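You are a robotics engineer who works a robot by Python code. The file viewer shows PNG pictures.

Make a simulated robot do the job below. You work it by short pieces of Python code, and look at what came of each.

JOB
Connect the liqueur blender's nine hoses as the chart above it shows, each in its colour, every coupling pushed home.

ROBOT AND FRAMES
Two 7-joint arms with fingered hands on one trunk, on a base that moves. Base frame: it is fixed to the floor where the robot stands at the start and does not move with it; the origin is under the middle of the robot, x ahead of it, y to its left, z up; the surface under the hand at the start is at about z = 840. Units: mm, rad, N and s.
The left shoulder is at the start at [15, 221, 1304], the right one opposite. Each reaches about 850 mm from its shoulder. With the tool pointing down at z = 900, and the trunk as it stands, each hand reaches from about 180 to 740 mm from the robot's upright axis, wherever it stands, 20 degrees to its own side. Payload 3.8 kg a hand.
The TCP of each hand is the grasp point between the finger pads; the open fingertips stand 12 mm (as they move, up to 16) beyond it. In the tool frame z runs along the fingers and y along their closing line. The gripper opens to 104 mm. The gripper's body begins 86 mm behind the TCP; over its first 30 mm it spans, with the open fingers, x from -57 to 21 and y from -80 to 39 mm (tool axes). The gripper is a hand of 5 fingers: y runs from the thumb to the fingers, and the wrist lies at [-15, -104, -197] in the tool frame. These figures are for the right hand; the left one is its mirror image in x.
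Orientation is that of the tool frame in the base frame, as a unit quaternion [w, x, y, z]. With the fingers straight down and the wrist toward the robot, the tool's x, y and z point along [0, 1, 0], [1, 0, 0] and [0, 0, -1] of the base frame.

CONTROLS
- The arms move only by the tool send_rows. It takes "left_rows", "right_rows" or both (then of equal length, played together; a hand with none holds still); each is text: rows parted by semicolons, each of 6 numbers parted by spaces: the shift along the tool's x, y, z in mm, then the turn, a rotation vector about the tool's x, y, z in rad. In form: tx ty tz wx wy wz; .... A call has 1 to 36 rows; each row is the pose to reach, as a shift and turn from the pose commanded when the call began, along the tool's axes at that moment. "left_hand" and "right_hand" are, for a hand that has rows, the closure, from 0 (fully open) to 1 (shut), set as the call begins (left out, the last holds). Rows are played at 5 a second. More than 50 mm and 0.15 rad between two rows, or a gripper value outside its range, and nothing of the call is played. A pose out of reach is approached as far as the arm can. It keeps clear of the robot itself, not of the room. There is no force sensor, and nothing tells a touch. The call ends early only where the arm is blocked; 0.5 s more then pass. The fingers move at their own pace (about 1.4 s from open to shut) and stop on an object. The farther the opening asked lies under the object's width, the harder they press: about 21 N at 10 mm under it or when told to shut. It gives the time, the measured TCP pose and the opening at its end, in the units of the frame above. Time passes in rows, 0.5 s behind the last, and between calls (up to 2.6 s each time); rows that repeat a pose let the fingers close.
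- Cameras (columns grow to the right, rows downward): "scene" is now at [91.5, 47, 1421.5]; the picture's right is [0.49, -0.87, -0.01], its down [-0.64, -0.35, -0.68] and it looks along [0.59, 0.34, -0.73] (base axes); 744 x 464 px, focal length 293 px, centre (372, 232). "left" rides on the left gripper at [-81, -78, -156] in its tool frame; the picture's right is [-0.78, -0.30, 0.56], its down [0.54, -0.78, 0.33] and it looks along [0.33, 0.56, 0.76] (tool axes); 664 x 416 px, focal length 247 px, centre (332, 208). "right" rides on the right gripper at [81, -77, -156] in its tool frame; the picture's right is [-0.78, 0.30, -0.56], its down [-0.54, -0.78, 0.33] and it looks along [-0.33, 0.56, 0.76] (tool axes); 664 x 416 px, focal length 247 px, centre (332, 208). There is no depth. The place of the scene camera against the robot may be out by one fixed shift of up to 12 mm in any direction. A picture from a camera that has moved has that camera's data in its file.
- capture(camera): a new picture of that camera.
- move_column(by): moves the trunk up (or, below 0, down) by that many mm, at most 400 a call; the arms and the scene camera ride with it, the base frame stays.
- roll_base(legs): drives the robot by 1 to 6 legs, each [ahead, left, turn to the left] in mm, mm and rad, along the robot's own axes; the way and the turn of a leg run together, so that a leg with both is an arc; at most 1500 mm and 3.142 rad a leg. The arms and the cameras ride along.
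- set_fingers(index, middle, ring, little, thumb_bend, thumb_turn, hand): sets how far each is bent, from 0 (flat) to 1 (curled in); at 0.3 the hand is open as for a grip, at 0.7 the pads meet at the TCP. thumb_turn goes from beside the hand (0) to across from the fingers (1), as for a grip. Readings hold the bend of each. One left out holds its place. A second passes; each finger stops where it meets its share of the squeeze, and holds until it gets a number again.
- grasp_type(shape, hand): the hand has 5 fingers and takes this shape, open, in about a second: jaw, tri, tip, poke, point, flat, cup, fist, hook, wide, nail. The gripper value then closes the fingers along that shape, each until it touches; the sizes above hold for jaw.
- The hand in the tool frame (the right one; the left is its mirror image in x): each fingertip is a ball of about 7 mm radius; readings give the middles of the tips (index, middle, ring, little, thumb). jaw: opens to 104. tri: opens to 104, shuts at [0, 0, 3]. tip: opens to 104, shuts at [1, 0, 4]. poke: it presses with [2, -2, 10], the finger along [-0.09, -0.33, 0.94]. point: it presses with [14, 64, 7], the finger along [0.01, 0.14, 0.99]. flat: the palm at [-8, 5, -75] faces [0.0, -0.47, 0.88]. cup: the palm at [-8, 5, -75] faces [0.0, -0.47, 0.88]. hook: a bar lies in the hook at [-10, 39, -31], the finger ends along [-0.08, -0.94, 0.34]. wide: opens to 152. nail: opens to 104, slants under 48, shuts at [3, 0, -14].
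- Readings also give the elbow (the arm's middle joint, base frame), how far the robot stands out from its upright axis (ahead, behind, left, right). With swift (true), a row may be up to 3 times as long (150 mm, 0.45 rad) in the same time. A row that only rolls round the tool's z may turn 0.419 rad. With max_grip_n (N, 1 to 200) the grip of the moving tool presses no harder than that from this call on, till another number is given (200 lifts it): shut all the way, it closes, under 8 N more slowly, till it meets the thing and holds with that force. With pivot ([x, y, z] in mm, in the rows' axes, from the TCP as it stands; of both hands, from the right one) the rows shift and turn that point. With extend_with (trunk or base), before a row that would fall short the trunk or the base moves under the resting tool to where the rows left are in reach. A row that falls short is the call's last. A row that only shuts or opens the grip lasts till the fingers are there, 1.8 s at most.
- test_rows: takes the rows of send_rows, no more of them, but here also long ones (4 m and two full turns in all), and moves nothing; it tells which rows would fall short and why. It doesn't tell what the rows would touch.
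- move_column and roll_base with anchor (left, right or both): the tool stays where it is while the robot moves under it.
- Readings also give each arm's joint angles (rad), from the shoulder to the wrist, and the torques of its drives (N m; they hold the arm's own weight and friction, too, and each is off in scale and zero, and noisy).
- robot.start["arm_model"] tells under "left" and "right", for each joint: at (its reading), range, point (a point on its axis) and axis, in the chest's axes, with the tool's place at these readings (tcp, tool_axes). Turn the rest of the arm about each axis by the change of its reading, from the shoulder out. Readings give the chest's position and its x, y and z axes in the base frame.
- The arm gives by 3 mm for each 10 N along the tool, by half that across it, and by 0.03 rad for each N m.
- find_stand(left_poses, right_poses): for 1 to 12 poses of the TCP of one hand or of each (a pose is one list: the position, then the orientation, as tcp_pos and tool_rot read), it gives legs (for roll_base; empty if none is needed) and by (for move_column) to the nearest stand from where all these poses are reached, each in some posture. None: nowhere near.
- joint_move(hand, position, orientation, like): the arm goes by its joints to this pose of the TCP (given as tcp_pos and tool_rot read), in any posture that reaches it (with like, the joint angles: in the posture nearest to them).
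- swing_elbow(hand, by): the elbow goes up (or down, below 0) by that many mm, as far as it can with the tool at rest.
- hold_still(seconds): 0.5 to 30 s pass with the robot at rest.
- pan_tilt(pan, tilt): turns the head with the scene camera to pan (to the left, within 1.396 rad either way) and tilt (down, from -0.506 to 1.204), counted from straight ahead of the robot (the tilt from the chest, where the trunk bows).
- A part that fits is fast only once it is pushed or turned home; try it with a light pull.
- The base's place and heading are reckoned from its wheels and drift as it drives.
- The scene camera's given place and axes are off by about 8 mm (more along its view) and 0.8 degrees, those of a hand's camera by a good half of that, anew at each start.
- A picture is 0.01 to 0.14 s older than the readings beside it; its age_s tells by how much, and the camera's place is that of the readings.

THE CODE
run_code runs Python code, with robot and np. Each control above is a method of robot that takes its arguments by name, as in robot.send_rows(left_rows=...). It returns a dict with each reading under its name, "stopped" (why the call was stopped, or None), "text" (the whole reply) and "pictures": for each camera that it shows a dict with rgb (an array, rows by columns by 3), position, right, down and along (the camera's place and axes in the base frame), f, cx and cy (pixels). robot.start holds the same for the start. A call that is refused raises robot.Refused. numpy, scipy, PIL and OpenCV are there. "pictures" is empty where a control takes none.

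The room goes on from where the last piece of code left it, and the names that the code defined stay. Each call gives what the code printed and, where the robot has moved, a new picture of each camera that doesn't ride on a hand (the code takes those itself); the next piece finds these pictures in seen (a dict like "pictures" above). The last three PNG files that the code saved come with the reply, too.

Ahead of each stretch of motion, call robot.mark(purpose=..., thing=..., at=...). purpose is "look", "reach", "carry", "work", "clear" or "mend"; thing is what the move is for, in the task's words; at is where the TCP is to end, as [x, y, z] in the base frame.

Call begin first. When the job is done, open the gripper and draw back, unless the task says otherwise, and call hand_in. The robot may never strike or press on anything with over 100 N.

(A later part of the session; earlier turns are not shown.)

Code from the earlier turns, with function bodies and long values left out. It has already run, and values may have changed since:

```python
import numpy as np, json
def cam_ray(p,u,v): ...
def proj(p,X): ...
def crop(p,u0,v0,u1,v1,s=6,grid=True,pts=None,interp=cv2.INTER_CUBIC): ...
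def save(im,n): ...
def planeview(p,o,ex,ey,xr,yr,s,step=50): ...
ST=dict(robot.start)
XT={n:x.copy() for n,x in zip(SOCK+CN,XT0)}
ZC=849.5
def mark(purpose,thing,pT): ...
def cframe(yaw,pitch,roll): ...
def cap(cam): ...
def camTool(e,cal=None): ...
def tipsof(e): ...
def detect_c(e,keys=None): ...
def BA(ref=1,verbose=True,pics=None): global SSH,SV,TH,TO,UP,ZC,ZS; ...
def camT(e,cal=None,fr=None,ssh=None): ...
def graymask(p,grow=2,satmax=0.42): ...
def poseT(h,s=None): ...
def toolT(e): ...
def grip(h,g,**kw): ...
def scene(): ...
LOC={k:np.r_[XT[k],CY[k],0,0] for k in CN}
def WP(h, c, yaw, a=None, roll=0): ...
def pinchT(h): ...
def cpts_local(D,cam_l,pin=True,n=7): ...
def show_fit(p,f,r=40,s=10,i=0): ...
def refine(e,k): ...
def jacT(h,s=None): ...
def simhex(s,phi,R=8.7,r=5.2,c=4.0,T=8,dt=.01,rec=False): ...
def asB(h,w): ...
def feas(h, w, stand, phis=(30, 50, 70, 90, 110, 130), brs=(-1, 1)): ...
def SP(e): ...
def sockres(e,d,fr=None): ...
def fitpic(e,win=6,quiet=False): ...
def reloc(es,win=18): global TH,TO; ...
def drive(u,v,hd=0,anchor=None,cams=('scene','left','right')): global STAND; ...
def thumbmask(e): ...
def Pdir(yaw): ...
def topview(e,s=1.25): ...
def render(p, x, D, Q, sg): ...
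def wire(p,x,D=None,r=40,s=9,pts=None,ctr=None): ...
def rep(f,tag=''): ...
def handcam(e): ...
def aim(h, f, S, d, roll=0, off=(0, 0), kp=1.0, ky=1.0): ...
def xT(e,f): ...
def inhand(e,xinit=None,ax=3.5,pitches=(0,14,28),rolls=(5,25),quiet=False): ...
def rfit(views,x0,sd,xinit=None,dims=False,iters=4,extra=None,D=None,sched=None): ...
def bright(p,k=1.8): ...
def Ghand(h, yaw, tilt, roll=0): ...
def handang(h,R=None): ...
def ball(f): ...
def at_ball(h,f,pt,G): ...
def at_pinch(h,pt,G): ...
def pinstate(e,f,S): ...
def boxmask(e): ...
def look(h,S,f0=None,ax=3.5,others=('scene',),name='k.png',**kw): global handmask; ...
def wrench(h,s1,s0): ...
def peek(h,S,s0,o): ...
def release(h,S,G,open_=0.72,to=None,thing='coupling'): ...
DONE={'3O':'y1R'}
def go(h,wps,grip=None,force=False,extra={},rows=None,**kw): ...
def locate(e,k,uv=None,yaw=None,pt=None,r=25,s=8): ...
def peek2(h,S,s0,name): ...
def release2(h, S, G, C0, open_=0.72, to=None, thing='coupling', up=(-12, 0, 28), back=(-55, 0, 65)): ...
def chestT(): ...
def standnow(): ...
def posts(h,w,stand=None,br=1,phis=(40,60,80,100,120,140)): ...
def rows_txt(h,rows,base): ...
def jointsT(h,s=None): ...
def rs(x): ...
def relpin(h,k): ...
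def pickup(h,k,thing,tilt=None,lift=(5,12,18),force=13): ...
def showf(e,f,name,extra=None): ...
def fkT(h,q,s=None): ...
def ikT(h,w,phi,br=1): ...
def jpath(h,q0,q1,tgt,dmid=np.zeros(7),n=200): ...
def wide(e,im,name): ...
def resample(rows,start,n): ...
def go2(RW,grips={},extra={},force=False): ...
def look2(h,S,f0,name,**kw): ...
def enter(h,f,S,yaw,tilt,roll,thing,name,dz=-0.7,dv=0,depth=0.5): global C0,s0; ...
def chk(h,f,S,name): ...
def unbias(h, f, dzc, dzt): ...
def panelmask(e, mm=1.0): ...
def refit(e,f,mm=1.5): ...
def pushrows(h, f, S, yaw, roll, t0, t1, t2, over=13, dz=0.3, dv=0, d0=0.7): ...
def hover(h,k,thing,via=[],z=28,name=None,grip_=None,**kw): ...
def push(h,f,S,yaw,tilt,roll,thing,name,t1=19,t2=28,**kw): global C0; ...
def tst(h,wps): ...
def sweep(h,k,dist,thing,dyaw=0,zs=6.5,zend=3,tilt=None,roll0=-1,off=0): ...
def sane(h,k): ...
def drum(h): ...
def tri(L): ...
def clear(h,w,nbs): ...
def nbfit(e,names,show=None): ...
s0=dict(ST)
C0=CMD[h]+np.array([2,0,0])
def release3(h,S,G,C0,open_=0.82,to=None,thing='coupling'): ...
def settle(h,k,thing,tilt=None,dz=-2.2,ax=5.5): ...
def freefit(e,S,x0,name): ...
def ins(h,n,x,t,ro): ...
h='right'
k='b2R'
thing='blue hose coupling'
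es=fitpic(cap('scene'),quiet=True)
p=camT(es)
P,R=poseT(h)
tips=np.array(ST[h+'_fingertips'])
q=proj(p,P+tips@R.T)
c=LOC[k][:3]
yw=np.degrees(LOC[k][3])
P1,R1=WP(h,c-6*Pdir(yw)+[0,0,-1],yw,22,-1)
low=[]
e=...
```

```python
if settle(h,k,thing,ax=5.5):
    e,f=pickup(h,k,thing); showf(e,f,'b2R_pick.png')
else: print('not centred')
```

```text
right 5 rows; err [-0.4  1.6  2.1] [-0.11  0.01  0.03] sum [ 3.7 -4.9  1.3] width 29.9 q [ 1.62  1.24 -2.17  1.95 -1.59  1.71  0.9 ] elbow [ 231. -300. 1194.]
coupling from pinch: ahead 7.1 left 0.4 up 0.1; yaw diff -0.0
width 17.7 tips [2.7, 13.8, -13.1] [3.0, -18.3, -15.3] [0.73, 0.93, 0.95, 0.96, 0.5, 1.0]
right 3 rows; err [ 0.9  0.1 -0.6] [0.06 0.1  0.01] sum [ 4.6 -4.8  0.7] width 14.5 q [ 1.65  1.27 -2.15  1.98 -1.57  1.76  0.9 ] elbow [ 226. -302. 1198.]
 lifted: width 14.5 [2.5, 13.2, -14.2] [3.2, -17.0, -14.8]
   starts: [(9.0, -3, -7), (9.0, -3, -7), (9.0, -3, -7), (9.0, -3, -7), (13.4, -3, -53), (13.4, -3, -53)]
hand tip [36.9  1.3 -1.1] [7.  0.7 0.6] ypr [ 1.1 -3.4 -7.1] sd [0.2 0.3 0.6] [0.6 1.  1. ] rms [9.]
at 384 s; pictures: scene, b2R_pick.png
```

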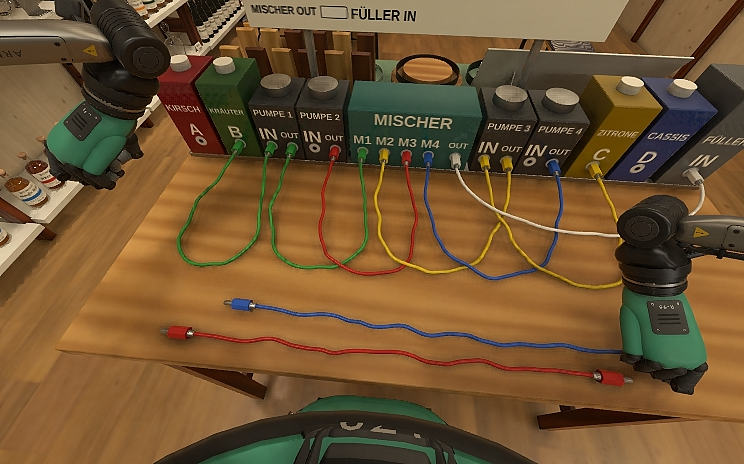

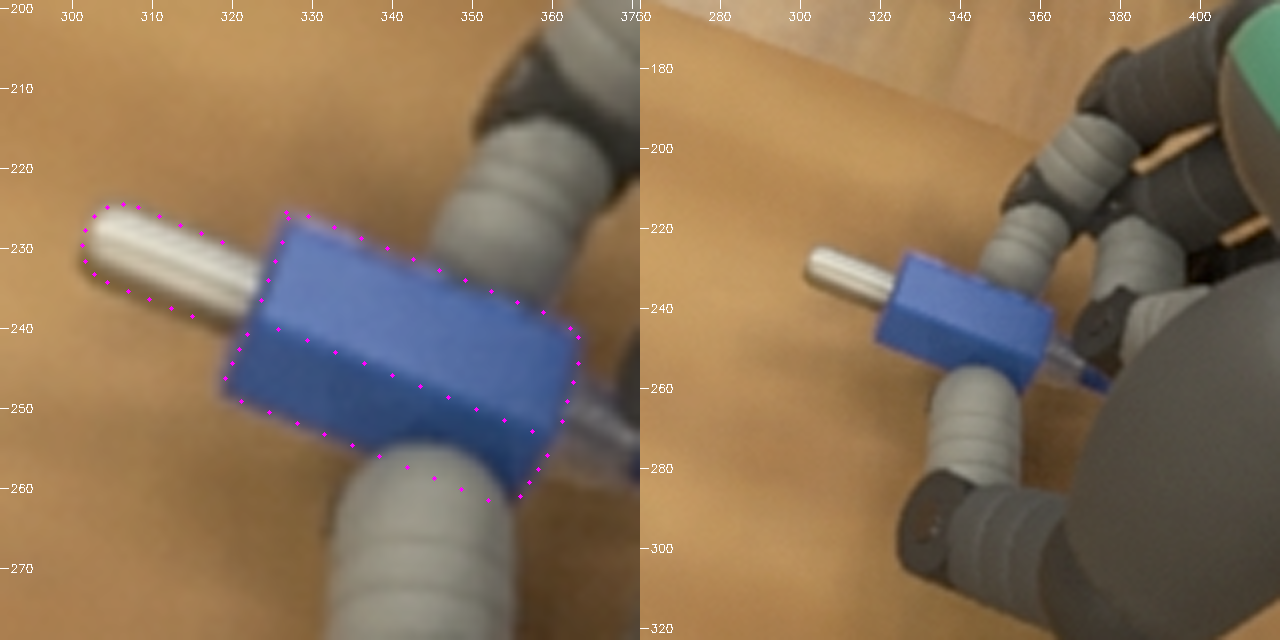

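```python
grip(h,1.0,max_grip_n=15);e=cap(h);f=inhand(e,f['x'],pitches=(-7,3),rolls=(5,25))
S=XT['D'].copy();f['x'][4]=0;thing='blue hose coupling to D';ROLL=7;G=Ghand(h,0,23,ROLL)
for tl in (21,23,28):
    P,R=at_ball(h,f,S+[13,0,0],Ghand(h,0,tl,ROLL));print(tl,'cam',(P+R@[81,-77,-156]).round())
mark('carry',thing,S+[-45,0,0])
go(h,[WP(h,np.array([350,-270,895.]),-86,22,0),WP(h,np.array([420,-440,915.]),-66,22,0),WP(h,np.array([540,-405,935.]),-25,22,3),at_ball(h,f,S+[-45,-8,14],Ghand(h,-3,23,ROLL)),at_ball(h,f,S+[-17,0,1],G)],vmax=34,acc=10,blend=45,endslow=(10,6))
f=look2(h,S,f,'b2R_look.png')
```

```text
width 12.8 tips [2.5, 13.2, -14.2] [2.5, -16.3, -15.5] [0.74, 1.0, 1.0, 1.0, 0.5, 1.0]
   starts: [(9.3, -3, -10), (9.3, -4, -10), (9.3, -4, -10), (9.3, -4, -10), (9.3, -4, -10)]
hand tip [37.1  1.3 -0.6] [7.2 0.7 1.2] ypr [  1.1  -3.5 -10.2] sd [0.2 0.3 0.6] [0.6 1.  0.9] rms [9.5] 
21 cam [ 706. -260. 1052.]
23 cam [ 701. -260. 1052.]
28 cam [ 687. -260. 1050.]
right 22 rows; err [-1.4 -0.7  0.5] [ 0.19 -0.43 -0.15] sum [ 3.2 -5.5  1.2] width 11.6 q [ 1.69  1.09 -2.12  1.37 -2.18  1.01 -0.77] elbow [ 275. -280. 1209.]
  right sockets ['D'] rms 0.01 dp [ 0.4 -1.2  0.1] [0.7 0.3 0.1]
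hand tip [37.5 -0.3  0.6] [ 7.5 -0.2  0.7] ypr [ -0.3  -0.3 -12.1] sd [0.2 0.3 0.6] [0.6 0.8 0.9] rms [11.8] 
  tip-socket [-14.6  -3.5   2.1] pin yaw,pitch [-1.4  8. ] pinch-socket [-51.6  -2.4  -3.3] hand [-0.1 23.4  7.2]
at 389 s; pictures: scene, b2R_look.png
```

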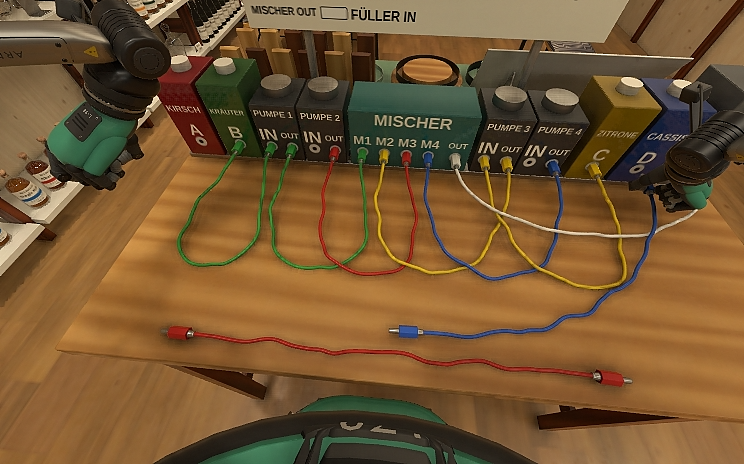

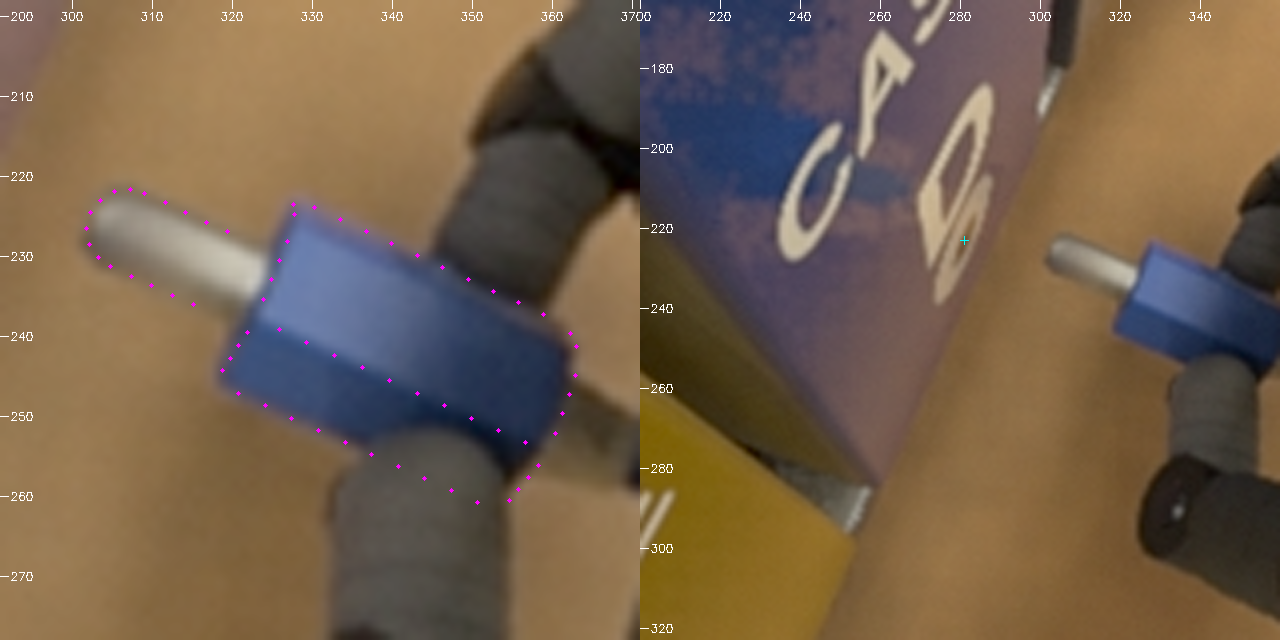

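```python
e=enter(h,f,S,1.0,22,ROLL,thing,'b2R_enter.png',dz=0.2,depth=1.2)
print(e['sock'],e.get('dp'))
if not e['sock']: e['dp']=f['e']['dp'].copy();pinstate(e,f,S)
```

```text
right 6 rows; err [-3.3 -0.2 -1.6] [ 0.07 -0.03 -0.22] sum [-0.1 -5.7 -0.4] width 11.3 q [ 1.67  1.02 -2.1   1.27 -2.12  0.99 -0.84] elbow [ 289. -268. 1205.]
  tip-socket [ 1.6  0.1 -1.4] pin yaw,pitch [-0.3  6.7] pinch-socket [-35.5   0.4  -6.1] hand [ 0.8 22.1  7. ]
[5.  0.2 0.2] [2.4, 11.7, -13.6] [3.4, -13.8, -15.2]
{} None
  tip-socket [ 1.7 -1.2 -0.9] pin yaw,pitch [-0.3  6.7] pinch-socket [-35.4  -0.9  -5.6] hand [ 0.8 22.1  7. ]
at 391 s; pictures: scene, b2R_enter.png
```

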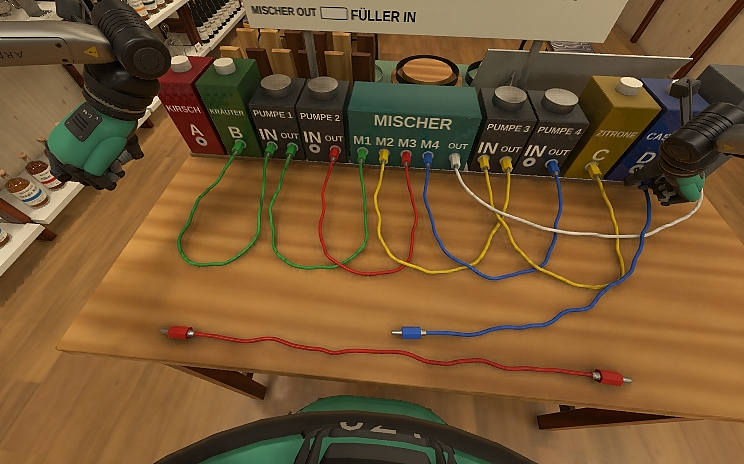

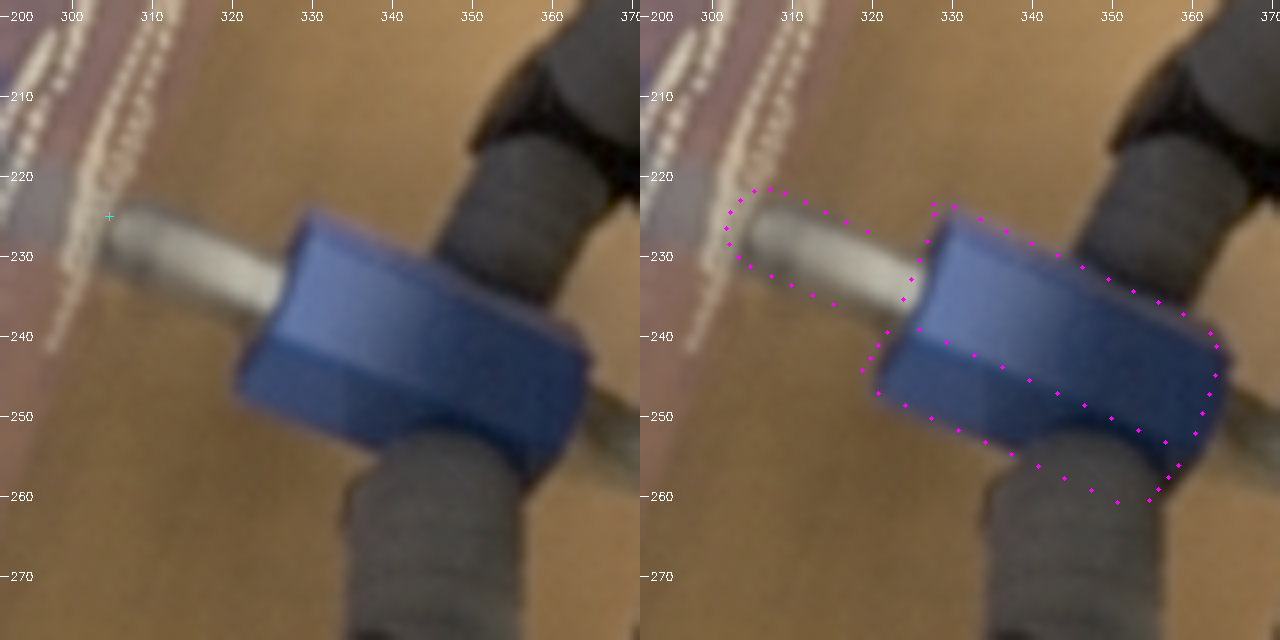

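```python
d=np.array([-3.2,-1.2,-1.0]);G=Ghand(h,1.0,22,ROLL);mark('mend',thing,S+[-32,0,0])
go(h,None,rows=[at_ball(h,f,S+np.array(x)+d,G) for x in((-4,0,0.5),(-5.5,1.4,2.2),(-3,1.6,2.5),(-0.5,1.6,2.5),(1.2,1.6,2.5))])
e=fitpic(cap(h),quiet=True)
if not e['sock']: e['dp']=f['e']['dp'].copy()
pinstate(e,f,S);print(wrench(h,ST,s0),ST[h+'_fingertips'][0],ST[h+'_fingertips'][4])
p=camT(e);x=xT(e,f);q=proj(p,x[:3]+cframe(*x[3:])[:,0]*7)
save(np.concatenate([crop(bright(p,1.5),q[0]-40,q[1]-40,q[0]+40,q[1]+40,8,pts=proj(p,S))[:640,:640],wire(bright(p,1.5),x,None,40,8)],1),'b2R_enter2.png')
```

```text
right 5 rows; err [ 1.6  1.5 -0.3] [ 0.17 -0.07 -0.02] sum [ 1.5 -4.2 -0.7] width 11.4 q [ 1.67  1.02 -2.1   1.28 -2.12  1.   -0.85] elbow [ 291. -269. 1203.]
  tip-socket [2.8 0.3 1.2] pin yaw,pitch [-0.2  6.7] pinch-socket [-34.3   0.6  -3.4] hand [ 1.  22.   7.1]
[ 1.9 -1.  -1.7] [2.8, 13.0, -12.9] [4.2, -13.6, -16.3]
at 393 s; pictures: scene, b2R_enter2.png
```

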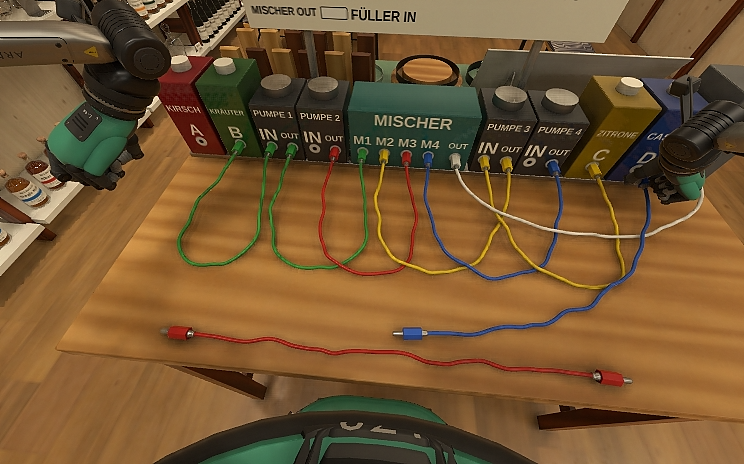

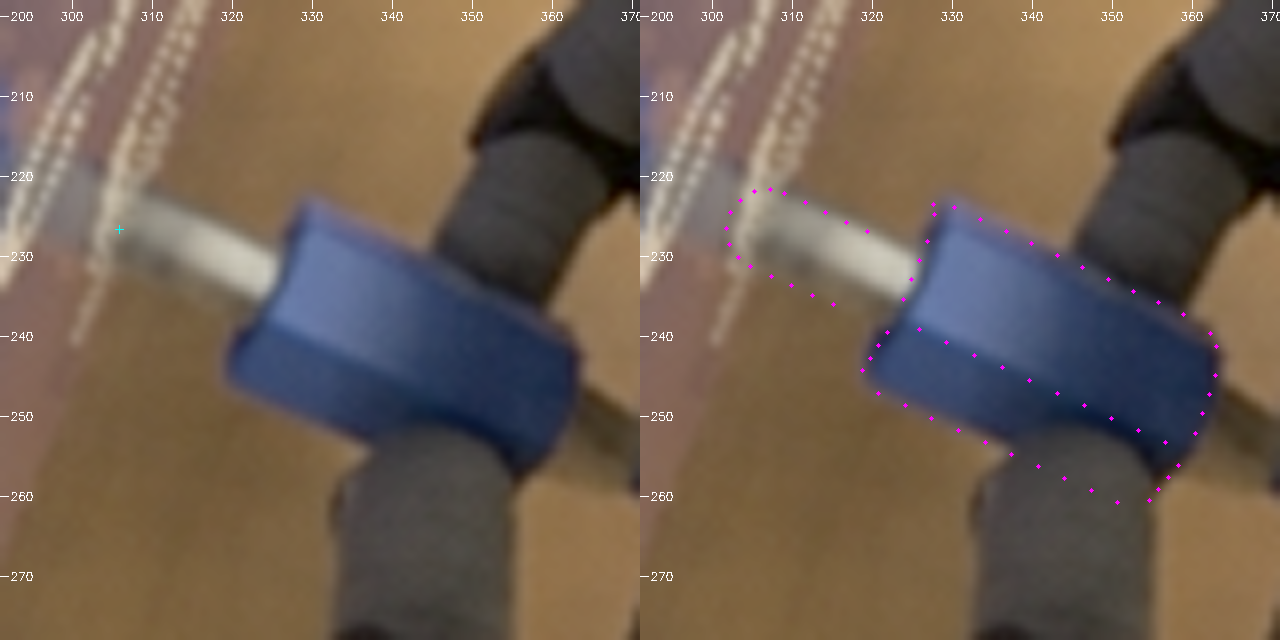

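```python
e=push(h,f,S,0.5,22,ROLL,thing,'b2R_push.png',t1=21,t2=28,dz=2.0,dv=1.6,d0=0.3)
```

```text
right 9 rows; err [-7.8 -1.  -1.2] [-0.27  0.51 -0.23] sum [-6.3 -5.2 -1.9] width 11.3 q [ 1.64  0.99 -2.08  1.23 -2.18  0.94 -0.75] elbow [ 298. -260. 1198.]
pinch-socket [-15.9   0.9  -0.6] force [17.3 -0.8  3.1] w 11.3 [2.8, 11.5, -14.2] [1.0, -12.7, -16.8]
at 395 s; pictures: scene, b2R_push.png
```

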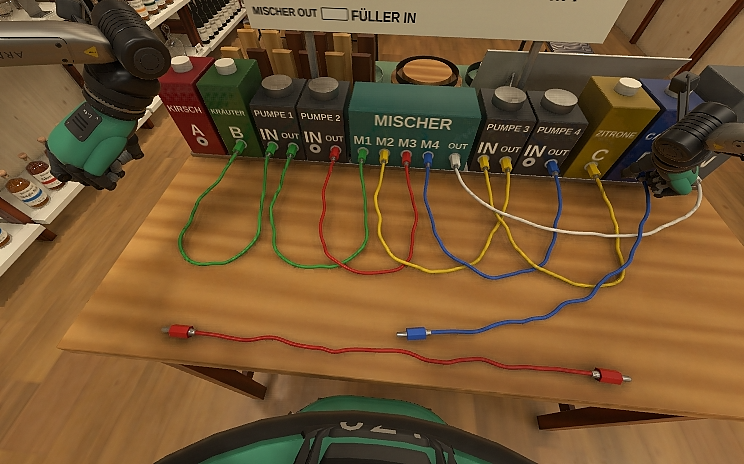

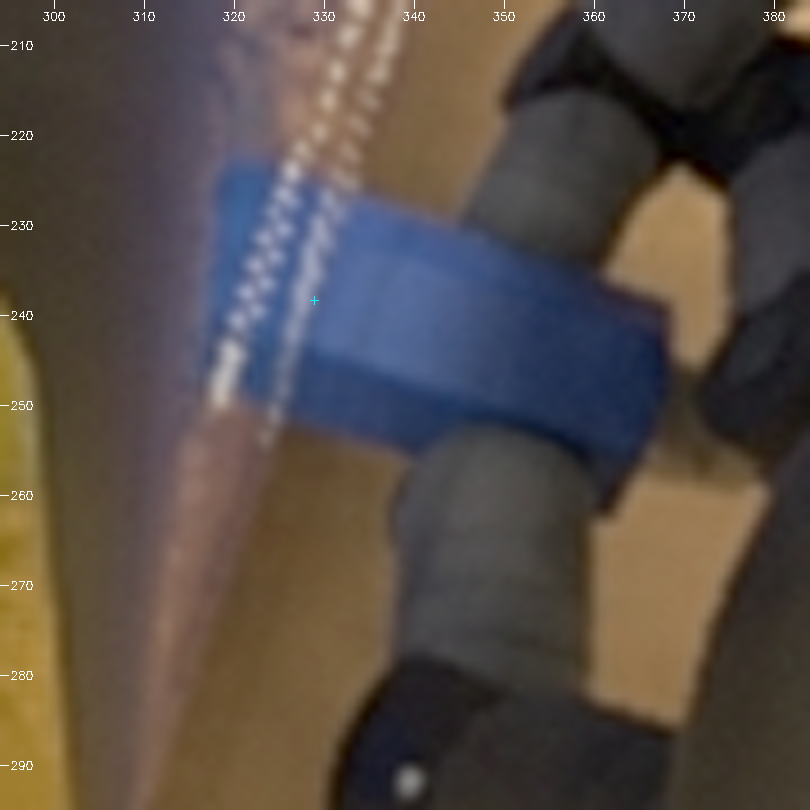

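```python
DONE['D']='b2R'
es=fitpic(cap('scene'),quiet=True)
im=locate(es,'b2L',uv=(416,333),yaw=90,r=20,s=16);save(im,'b2L_loc.png');save(topview(es),'top_a4.png')
c=LOC['b2L'][:3];yw=np.degrees(LOC['b2L'][3])
jobs={'pick':WP('right',c-5.5*Pdir(yw),yw,22,-1),'hov':WP('right',c-5.5*Pdir(yw)+[0,0,60],yw,22,-1),'pick2':WP('right',c-5.5*Pdir(yw)+[28,0,0],yw-8,22,-1),'mid':WP('right',np.array([520,20,980.]),35,22,0),'4I':ins('right','4I',-45,8,4),'4I2':ins('right','4I',-8,22,6)}
for st in [(81,181),(81,10),(81,-20),(81,-50),(60,-20),(60,-50)]:
    print('stand',st,[(n,(lambda r:r if r=='far' else r[1])(feas('right',w,(st[0],st[1],0.,1203),phis=(70,90,110,130),brs=(1,)))) for n,w in jobs.items()])
print(ST['stands out'])
```

```text
b2L [334.2 135.2 849.1] yaw 99.1 moved [ -15.7 -280.8] rms [15.4]
stand (81, 181) [('pick', 'm-0.14 phi130 q2=2.69 d238'), ('hov', 'far'), ('pick2', 'm-0.22 phi70 q2=1.06 d250'), ('mid', 'm0.16 phi90 q2=0.96 d294'), ('4I', 'm0.50 phi110 q2=0.62 d514'), ('4I2', 'm0.54 phi110 q2=0.63 d513')]
stand (81, 10) [('pick', 'm0.15 phi130 q2=-0.17 d330'), ('hov', 'm0.18 phi110 q2=0.10 d300'), ('pick2', 'm0.23 phi130 q2=-0.17 d346'), ('mid', 'm0.45 phi130 q2=0.13 d385'), ('4I', 'm0.38 phi110 q2=0.19 d552'), ('4I2', 'm0.50 phi110 q2=0.20 d549')]
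stand (81, -20) [('pick', 'm0.15 phi130 q2=-0.25 d353'), ('hov', 'm0.27 phi110 q2=0.01 d324'), ('pick2', 'm0.19 phi110 q2=-0.06 d369'), ('mid', 'm0.44 phi130 q2=0.04 d406'), ('4I', 'm0.36 phi110 q2=0.10 d564'), ('4I2', 'm0.49 phi110 q2=0.11 d561')]
stand (81, -50) [('pick', 'm0.18 phi110 q2=-0.13 d376'), ('hov', 'm0.32 phi110 q2=-0.08 d350'), ('pick2', 'm0.24 phi110 q2=-0.14 d392'), ('mid', 'm0.35 phi130 q2=-0.05 d429'), ('4I', 'm0.35 phi110 q2=-0.00 d577'), ('4I2', 'm0.42 phi110 q2=0.01 d574')]
stand (60, -20) [('pick', 'm0.20 phi130 q2=-0.20 d361'), ('hov', 'm0.29 phi130 q2=-0.11 d333'), ('pick2', 'm0.20 phi130 q2=-0.21 d377'), ('mid', 'm0.44 phi130 q2=0.04 d421'), ('4I', 'm0.38 phi110 q2=0.03 d583'), ('4I2', 'm0.46 phi110 q2=0.05 d579')]
stand (60, -50) [('pick', 'm0.17 phi110 q2=-0.09 d384'), ('hov', 'm0.31 phi110 q2=-0.04 d358'), ('pick2', 'm0.23 phi110 q2=-0.11 d400'), ('mid', 'm0.36 phi130 q2=-0.05 d442'), ('4I', 'm0.33 phi110 q2=-0.07 d595'), ('4I2', 'm0.38 phi90 q2=-0.02 d592')]
[615.0, 385.0, 544.0, 566.0]
at 395 s; pictures: b2L_loc.png, top_a4.png
```

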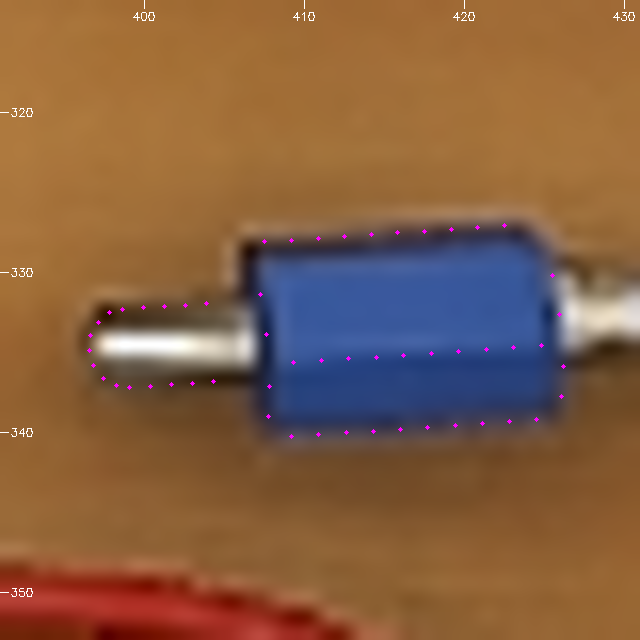

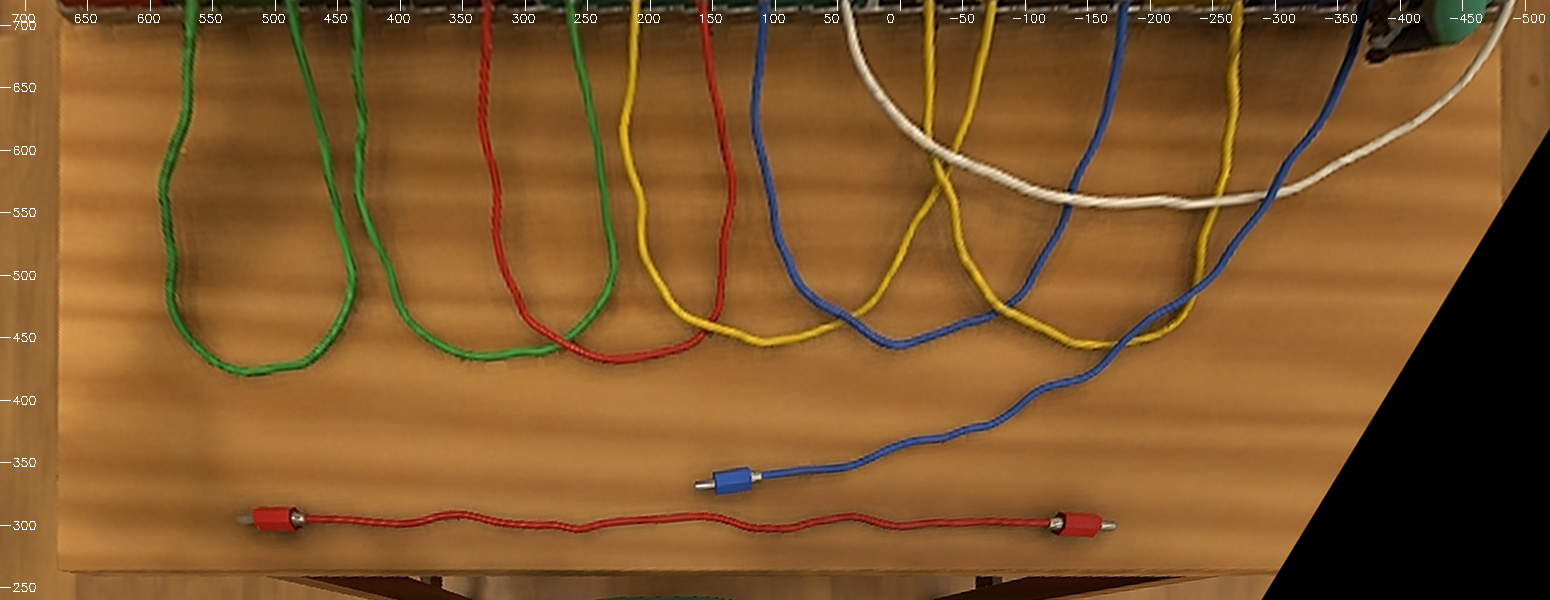

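```python
release2(h,S,Ghand(h,0.5,28,ROLL),C0,open_=0.72,to=[WP(h,np.array([535,-130,980.]),22,24,0)],thing='blue hose coupling')
mark('reach','blue hose coupling',np.array([535,-130,980.]))
ES=drive(58,-20,0,anchor='right');print(standnow(),pinchT('right'),pinchT('left'),ST['stopped'])
es=fitpic(cap('scene'))
im=locate(es,'b2L',r=20,s=16);save(im,'b2L_loc2.png');save(topview(es),'top_a5.png')
```

```text
right 16 rows; err [4.5 2.6 1.1] [ 0.11 -0.45  0.28] sum [-1.8 -2.6 -0.8] width 30.0 q [ 1.78  1.36 -2.01  2.3  -2.51  1.45 -0.71] elbow [ 201. -314. 1222.]
  scene 1 rms 0.0 [-0.1 -0.  -0. ] [ 0.1 -0.2 -0. ]
  right 1 rms 0.0 [ 0. -0.  0.] [0. 0. 0.]
frame shift [ 0.4093  2.9367 -0.002 ] robot at [ 58. -17.] 0.3
(np.float64(57.5117266015662), np.float64(-17.32120445301717), np.float64(0.267690104292856), 1203) [ 531.93745903 -132.29819571  979.64585858] [481.31006867 415.71940712 999.54630639] None
  scene sockets ['2I'] rms 0.0 dp [-0.1 -0.  -0. ] [ 0.1 -0.2 -0. ]
b2L [333.5 135.2 849.1] yaw 98.4 moved [-0.7  0. ] rms [15.6]
at 403 s; pictures: scene, b2L_loc2.png, top_a5.png
```

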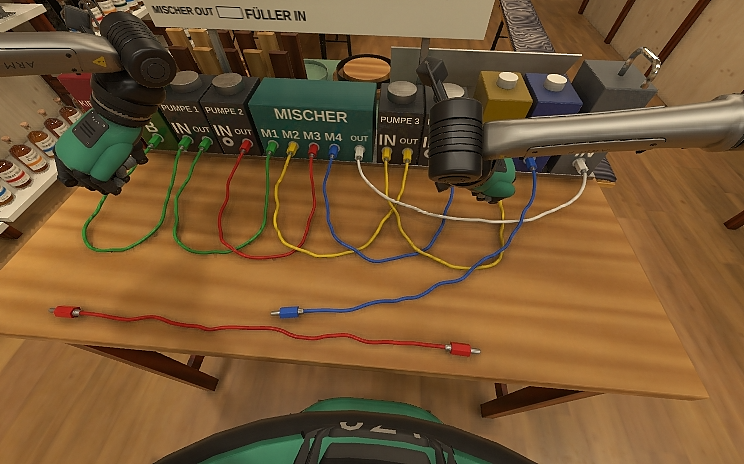

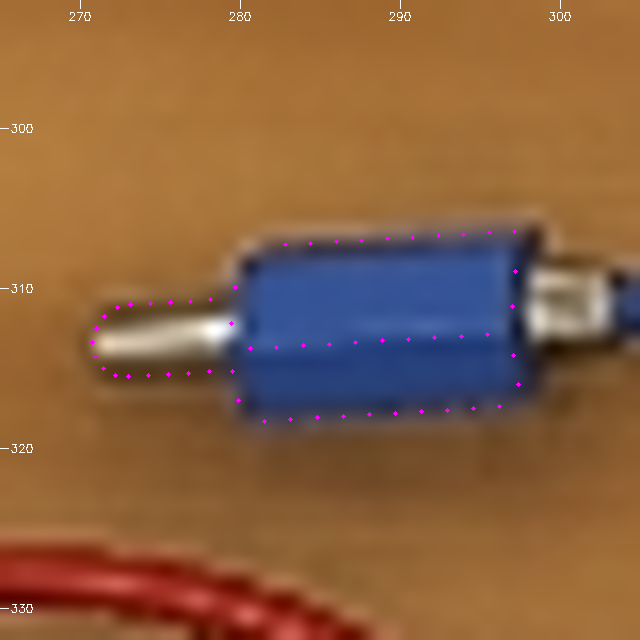

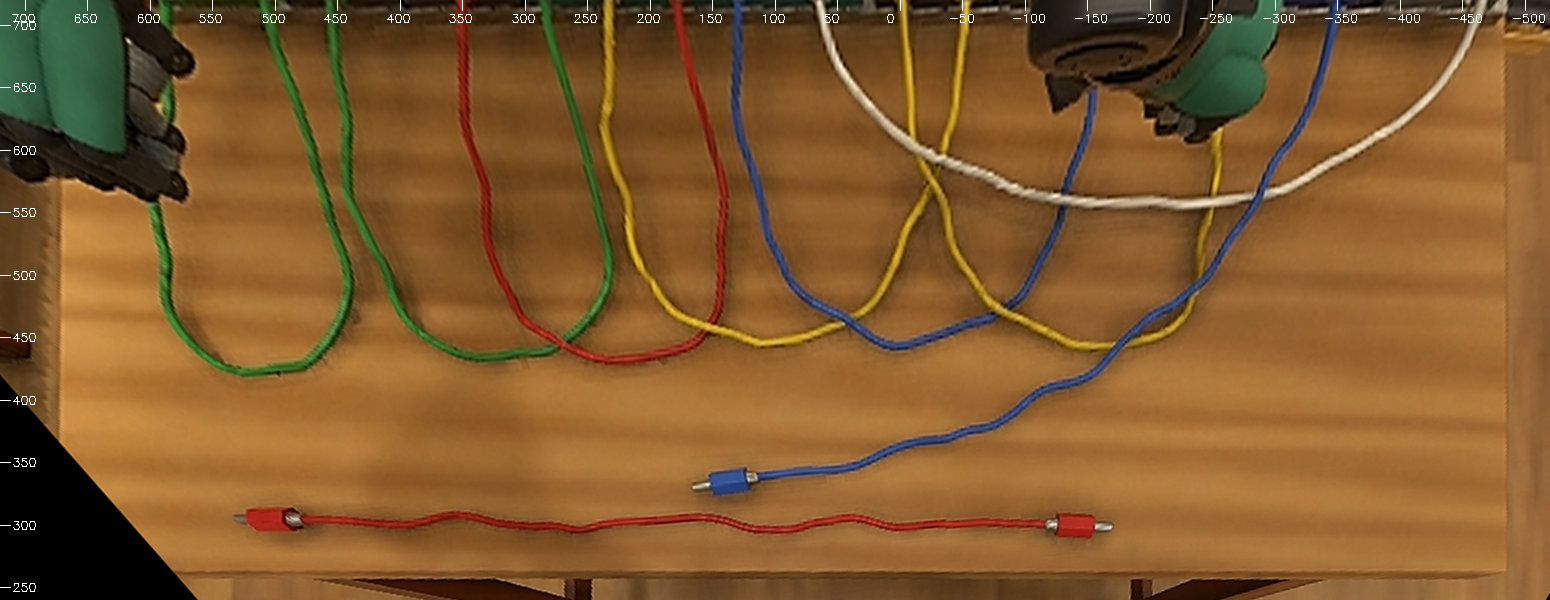

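```python
k='b2L';thing='blue hose coupling'
e=hover(h,k,thing,via=[WP(h,np.array([400,70,950.]),72,22,0)],name='b2L_hover.png',grip_=0.72,extra=dict(max_grip_n=5))
save(planeview(camT(e),[0,0,ZC-5],[0,1,0],[1,0,0],(240,40),(430,260),4),'b2L_top.png')
```

```text
right 14 rows; err [-1.8 -0.2  1. ] [0.11 0.01 0.1 ] sum [-3.6 -2.8  0.2] width 30.0 q [ 1.54  0.07 -2.11  2.1  -2.77  1.25 -0.72] elbow [ 377. -233. 1178.]
b2L [333.  135.1 849.1] yaw 99.4 moved [-0.5 -0.1] rms [10.8]
coupling from pinch: ahead 2.9 left -0.7 up -29.2; yaw diff 0.9
at 406 s; pictures: scene, b2L_hover.png, b2L_top.png
```

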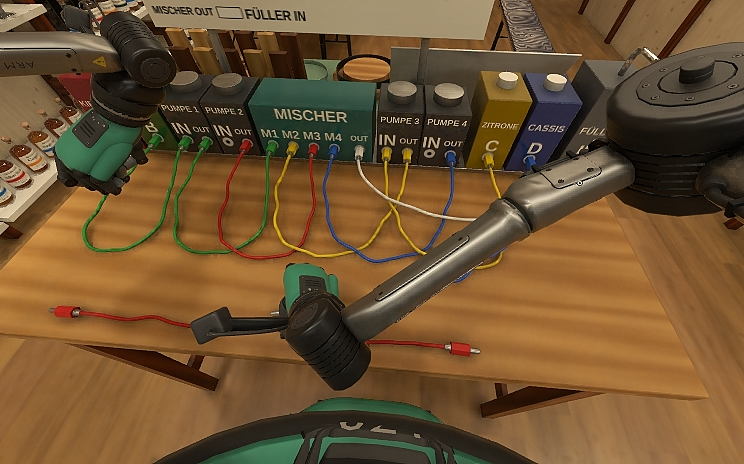

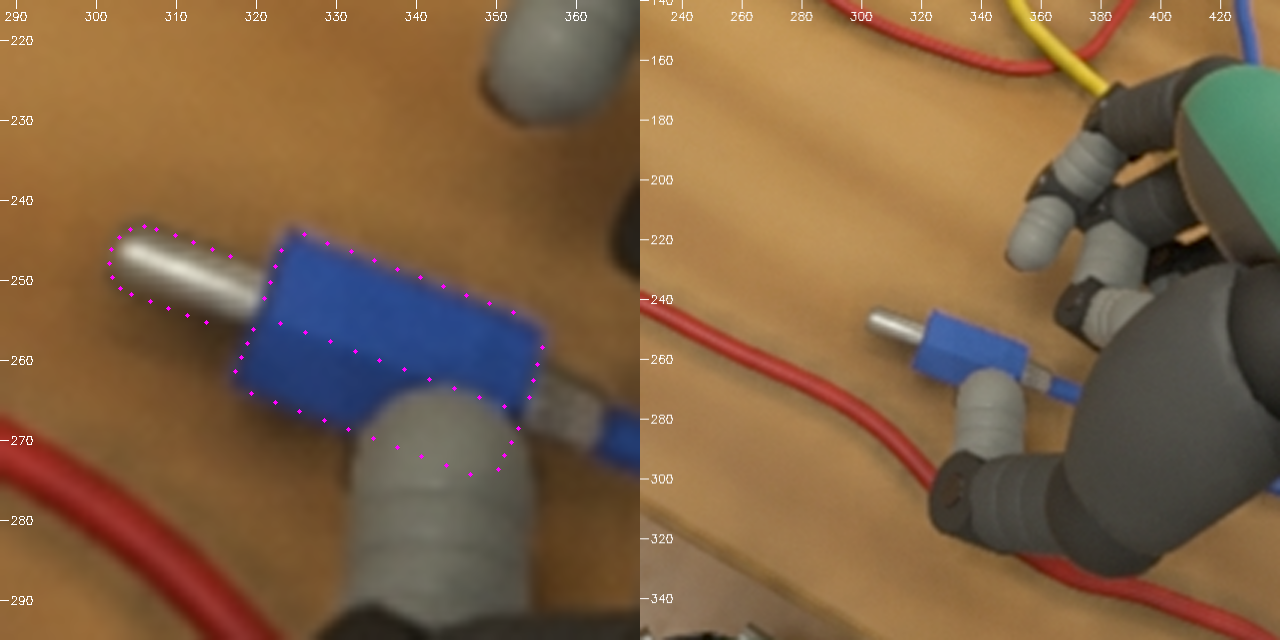

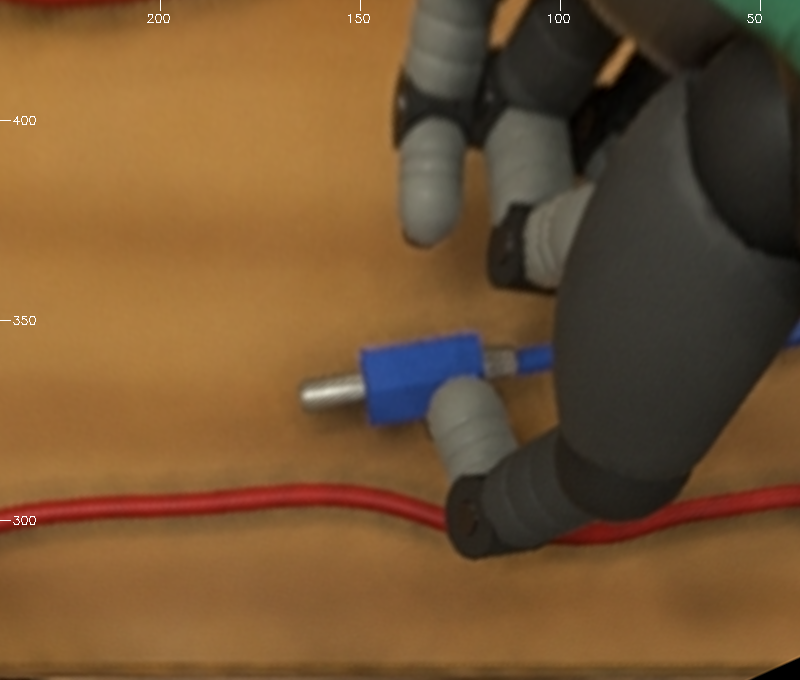

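```python
e,im=sweep(h,k,24,thing,-7);wide(e,im,'b2L_sweep.png');print(sane(h,k))
```

```text
right 12 rows; err [ 1.5 -0.1 -1.4] [-0.01  0.12 -0.09] sum [-2.1 -2.9 -1.2] width 30.0 q [ 1.47  0.05 -2.13  1.98 -2.78  1.26 -0.68] elbow [ 371. -225. 1160.]
b2L [359.9 139.5 849.1] yaw 89.5 moved [26.9  4.4] rms [10.9]
coupling from pinch: ahead 4.4 left -1.2 up -1.4; yaw diff -2.9
True
at 409 s; pictures: scene, b2L_sweep.png
```

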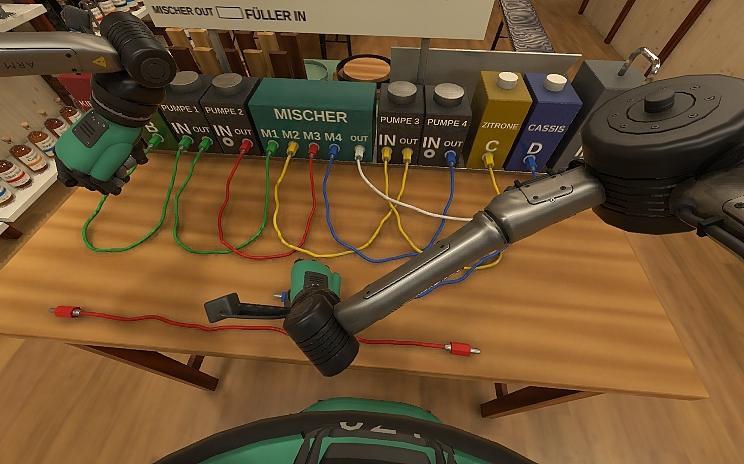

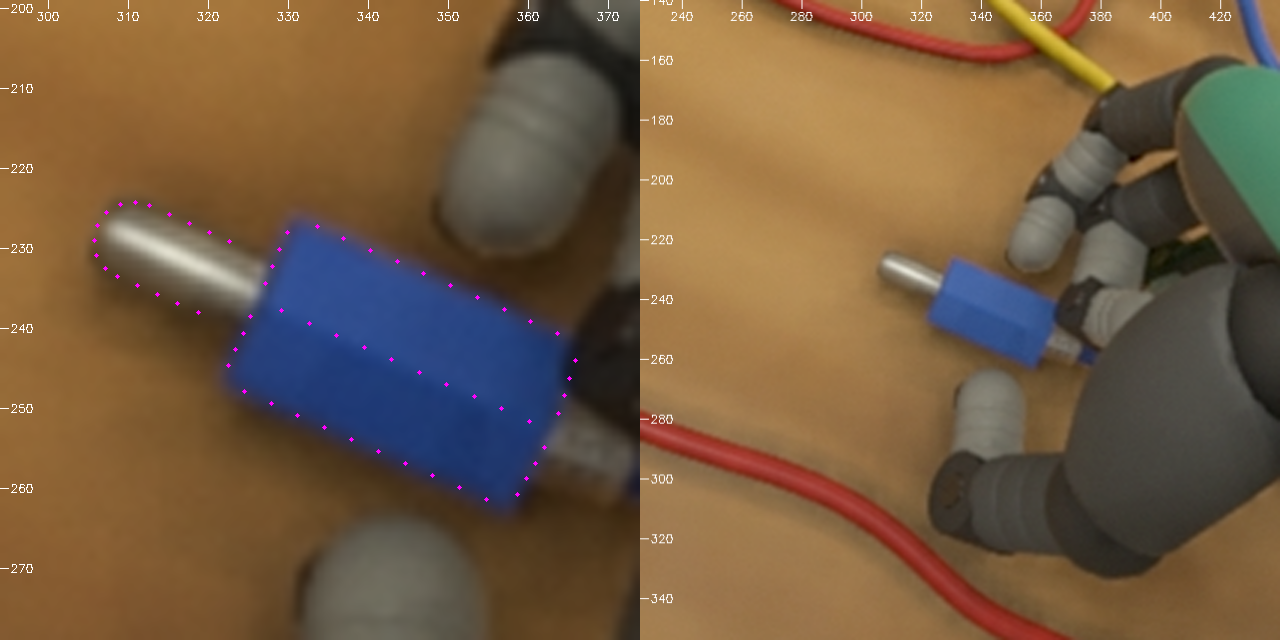

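```python
if settle(h,k,thing,ax=7.5):
    e,f=pickup(h,k,thing); showf(e,f,'b2L_pick.png')
else: print('not centred')
S=XT['4I'].copy();NB=[XT['3O'],XT['4O']];print(np.array(NB)-S)
for x,t in((-38,12),(-30,14),(-22,18),(-17,20)):
  for z in(-2,0,2,4):
    print('x',x,'tilt',t,'z',z,[(ro,tuple(float(a) for a in clear(h,at_pinch(h,S+[x,0,z],Ghand(h,0,t,ro)),NB))) for ro in(-2,1,4,7,10)])
```

```text
right 2 rows; err [-0.9 -1.   2.2] [ 0.16  0.26 -0.1 ] sum [-3.  -3.9  1. ] width 30.0 q [ 1.46  0.04 -2.12  1.98 -2.78  1.31 -0.65] elbow [ 371. -224. 1154.]
coupling from pinch: ahead 8.5 left -0.8 up 0.0; yaw diff 0.1
width 16.0 tips [3.3, 12.3, -14.1] [2.8, -16.7, -16.2] [0.74, 0.93, 0.95, 0.96, 0.5, 1.0]
right 3 rows; err [ 0.3 -0.4 -2.1] [-0.03 -0.06  0.04] sum [-2.7 -4.3 -1.1] width 14.2 q [ 1.48  0.05 -2.1   2.01 -2.74  1.32 -0.66] elbow [ 375. -227. 1162.]
 lifted: width 14.2 [2.3, 12.5, -13.1] [2.9, -16.6, -15.1]
   starts: [(8.8, -2, -7), (8.8, -2, -7), (8.8, -2, -7), (8.9, -2, -7), (11.6, -2, -49), (11.7, -1, -49)]
hand tip [36.5  0.9 -0.6] [6.5 0.5 0.3] ypr [ 0.7 -1.7 -7.2] sd [0.2 0.3 0.5] [0.5 0.8 1. ] rms [8.7] 
[[  0.          49.05564454   0.        ]
 [  0.         -45.81544166   0.        ]]
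x -38 tilt 12 z -2 [(-2, (0.6, 3.3)), (1, (1.3, 1.7)), (4, (2.2, 0.2)), (7, (3.3, -1.4)), (10, (4.7, -3.5))]
x -38 tilt 12 z 0 [(-2, (1.1, 4.6)), (1, (1.9, 3.0)), (4, (3.0, 1.5)), (7, (4.3, -0.1)), (10, (5.8, -1.8))]
x -38 tilt 12 z 2 [(-2, (1.7, 6.0)), (1, (2.8, 4.4)), (4, (4.1, 2.8)), (7, (5.5, 1.2)), (10, (7.1, -0.3))]
x -38 tilt 12 z 4 [(-2, (2.6, 7.3)), (1, (3.9, 5.8)), (4, (5.3, 4.2)), (7, (6.8, 2.6)), (10, (8.4, 1.0))]
x -30 tilt 14 z -2 [(-2, (-1.2, 1.2)), (1, (-0.7, 0.1)), (4, (-0.0, -1.5)), (7, (1.0, -3.5)), (10, (2.2, -5.6))]
x -30 tilt 14 z 0 [(-2, (-0.9, 2.3)), (1, (-0.2, 1.0)), (4, (0.7, -0.1)), (7, (1.8, -1.8)), (10, (3.2, -3.9))]
x -30 tilt 14 z 2 [(-2, (-0.4, 3.4)), (1, (0.5, 2.1)), (4, (1.6, 0.9)), (7, (2.9, -0.3)), (10, (4.4, -2.2))]
x -30 tilt 14 z 4 [(-2, (0.4, 4.7)), (1, (1.4, 3.3)), (4, (2.7, 2.0)), (7, (4.1, 0.7)), (10, (5.7, -0.4))]
x -22 tilt 18 z -2 [(-2, (-3.8, -1.1)), (1, (-2.9, -3.0)), (4, (-2.0, -4.9)), (7, (-0.8, -7.0)), (10, (0.6, -9.1))]
x -22 tilt 18 z 0 [(-2, (-3.1, 0.4)), (1, (-2.2, -1.4)), (4, (-1.1, -3.3)), (7, (0.3, -5.3)), (10, (1.8, -7.3))]
x -22 tilt 18 z 2 [(-2, (-2.4, 1.9)), (1, (-1.3, 0.1)), (4, (-0.0, -1.7)), (7, (1.5, -3.6)), (10, (3.1, -5.6))]
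x -22 tilt 18 z 4 [(-2, (-1.5, 3.3)), (1, (-0.2, 1.7)), (4, (1.2, -0.1)), (7, (2.8, -1.9)), (10, (4.5, -3.9))]
x -17 tilt 20 z -2 [(-2, (-3.8, -1.2)), (1, (-2.9, -3.1)), (4, (-2.0, -5.1)), (7, (-0.8, -7.1)), (10, (0.5, -9.2))]
x -17 tilt 20 z 0 [(-2, (-3.2, 0.3)), (1, (-2.3, -1.5)), (4, (-1.1, -3.5)), (7, (0.2, -5.4)), (10, (1.7, -7.4))]
x -17 tilt 20 z 2 [(-2, (-2.5, 1.7)), (1, (-1.4, -0.0)), (4, (-0.1, -1.8)), (7, (1.4, -3.8)), (10, (3.0, -5.8))]
x -17 tilt 20 z 4 [(-2, (-1.5, 3.2)), (1, (-0.3, 1.5)), (4, (1.1, -0.2)), (7, (2.7, -2.1)), (10, (4.4, -4.0))]
at 412 s; pictures: scene, b2L_pick.png
```

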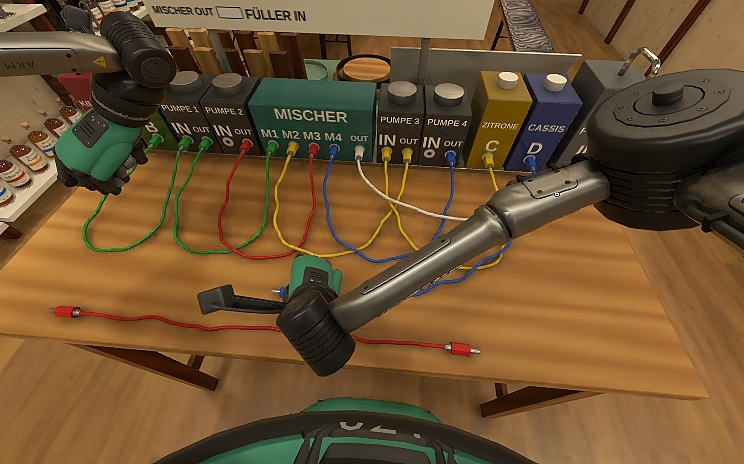

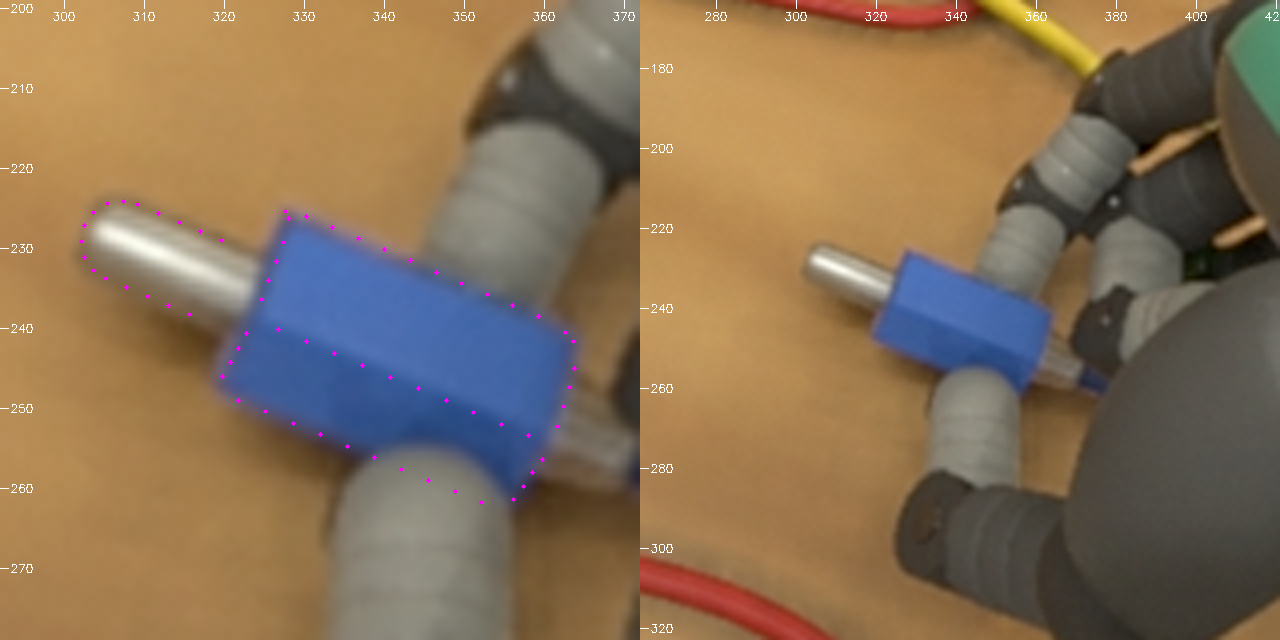

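```python
grip(h,1.0,max_grip_n=15);e=cap(h);f=inhand(e,f['x'],pitches=(-7,3),rolls=(5,25))
f['x'][4]=0;thing='blue hose coupling to PUMPE 4 IN';ROLL=2.5;G=Ghand(h,0,14,ROLL)
mark('carry',thing,S+[-68,0,0])
go(h,[WP(h,np.array([395,125,915.]),78,22,0),WP(h,np.array([500,-20,955.]),35,19,1),at_ball(h,f,S+[-70,8,25],Ghand(h,4,15,ROLL)),at_ball(h,f,S+[-37,0.6,2.5],G)],vmax=32,acc=10,blend=35,endslow=(10,6))
f=look2(h,S,f,'b2L_look.png')
```

```text
width 12.1 tips [3.2, 12.0, -13.8] [2.5, -16.3, -14.7] [0.74, 1.0, 1.0, 1.0, 0.5, 1.0]
   starts: [(9.0, -2, -12), (9.0, -2, -12), (9.0, -2, -12), (9.1, -2, -12), (9.1, -2, -12)]
hand tip [36.7  1.6 -0.3] [6.7 1.1 0.7] ypr [  1.1  -1.9 -12.4] sd [0.1 0.3 0.5] [0.5 0.8 0.9] rms [9.] 
right 17 rows; err [-1.6 -1.3  4.4] [-0.2  -0.2  -0.11] sum [-4.3 -5.6  3.3] width 10.9 q [ 1.45  0.15 -1.75  1.12 -2.15  1.72 -0.46] elbow [ 373. -256. 1162.]
  right sockets ['4I'] rms 0.01 dp [-1.3  0.6 -0.3] [-0.4 -0.8 -0.1]
hand tip [36.7 -1.9 -1. ] [ 6.7 -1.  -0.6] ypr [ -1.7  -0.7 -10. ] sd [0.2 0.4 0.7] [0.7 1.1 1.1] rms [10.8] 
  tip-socket [-34.3  -3.1   4.7] pin yaw,pitch [-1.8 -1.5] pinch-socket [-71.   -1.3   6.1] hand [-0.1 14.2  2.3]
at 417 s; pictures: scene, b2L_look.png
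```

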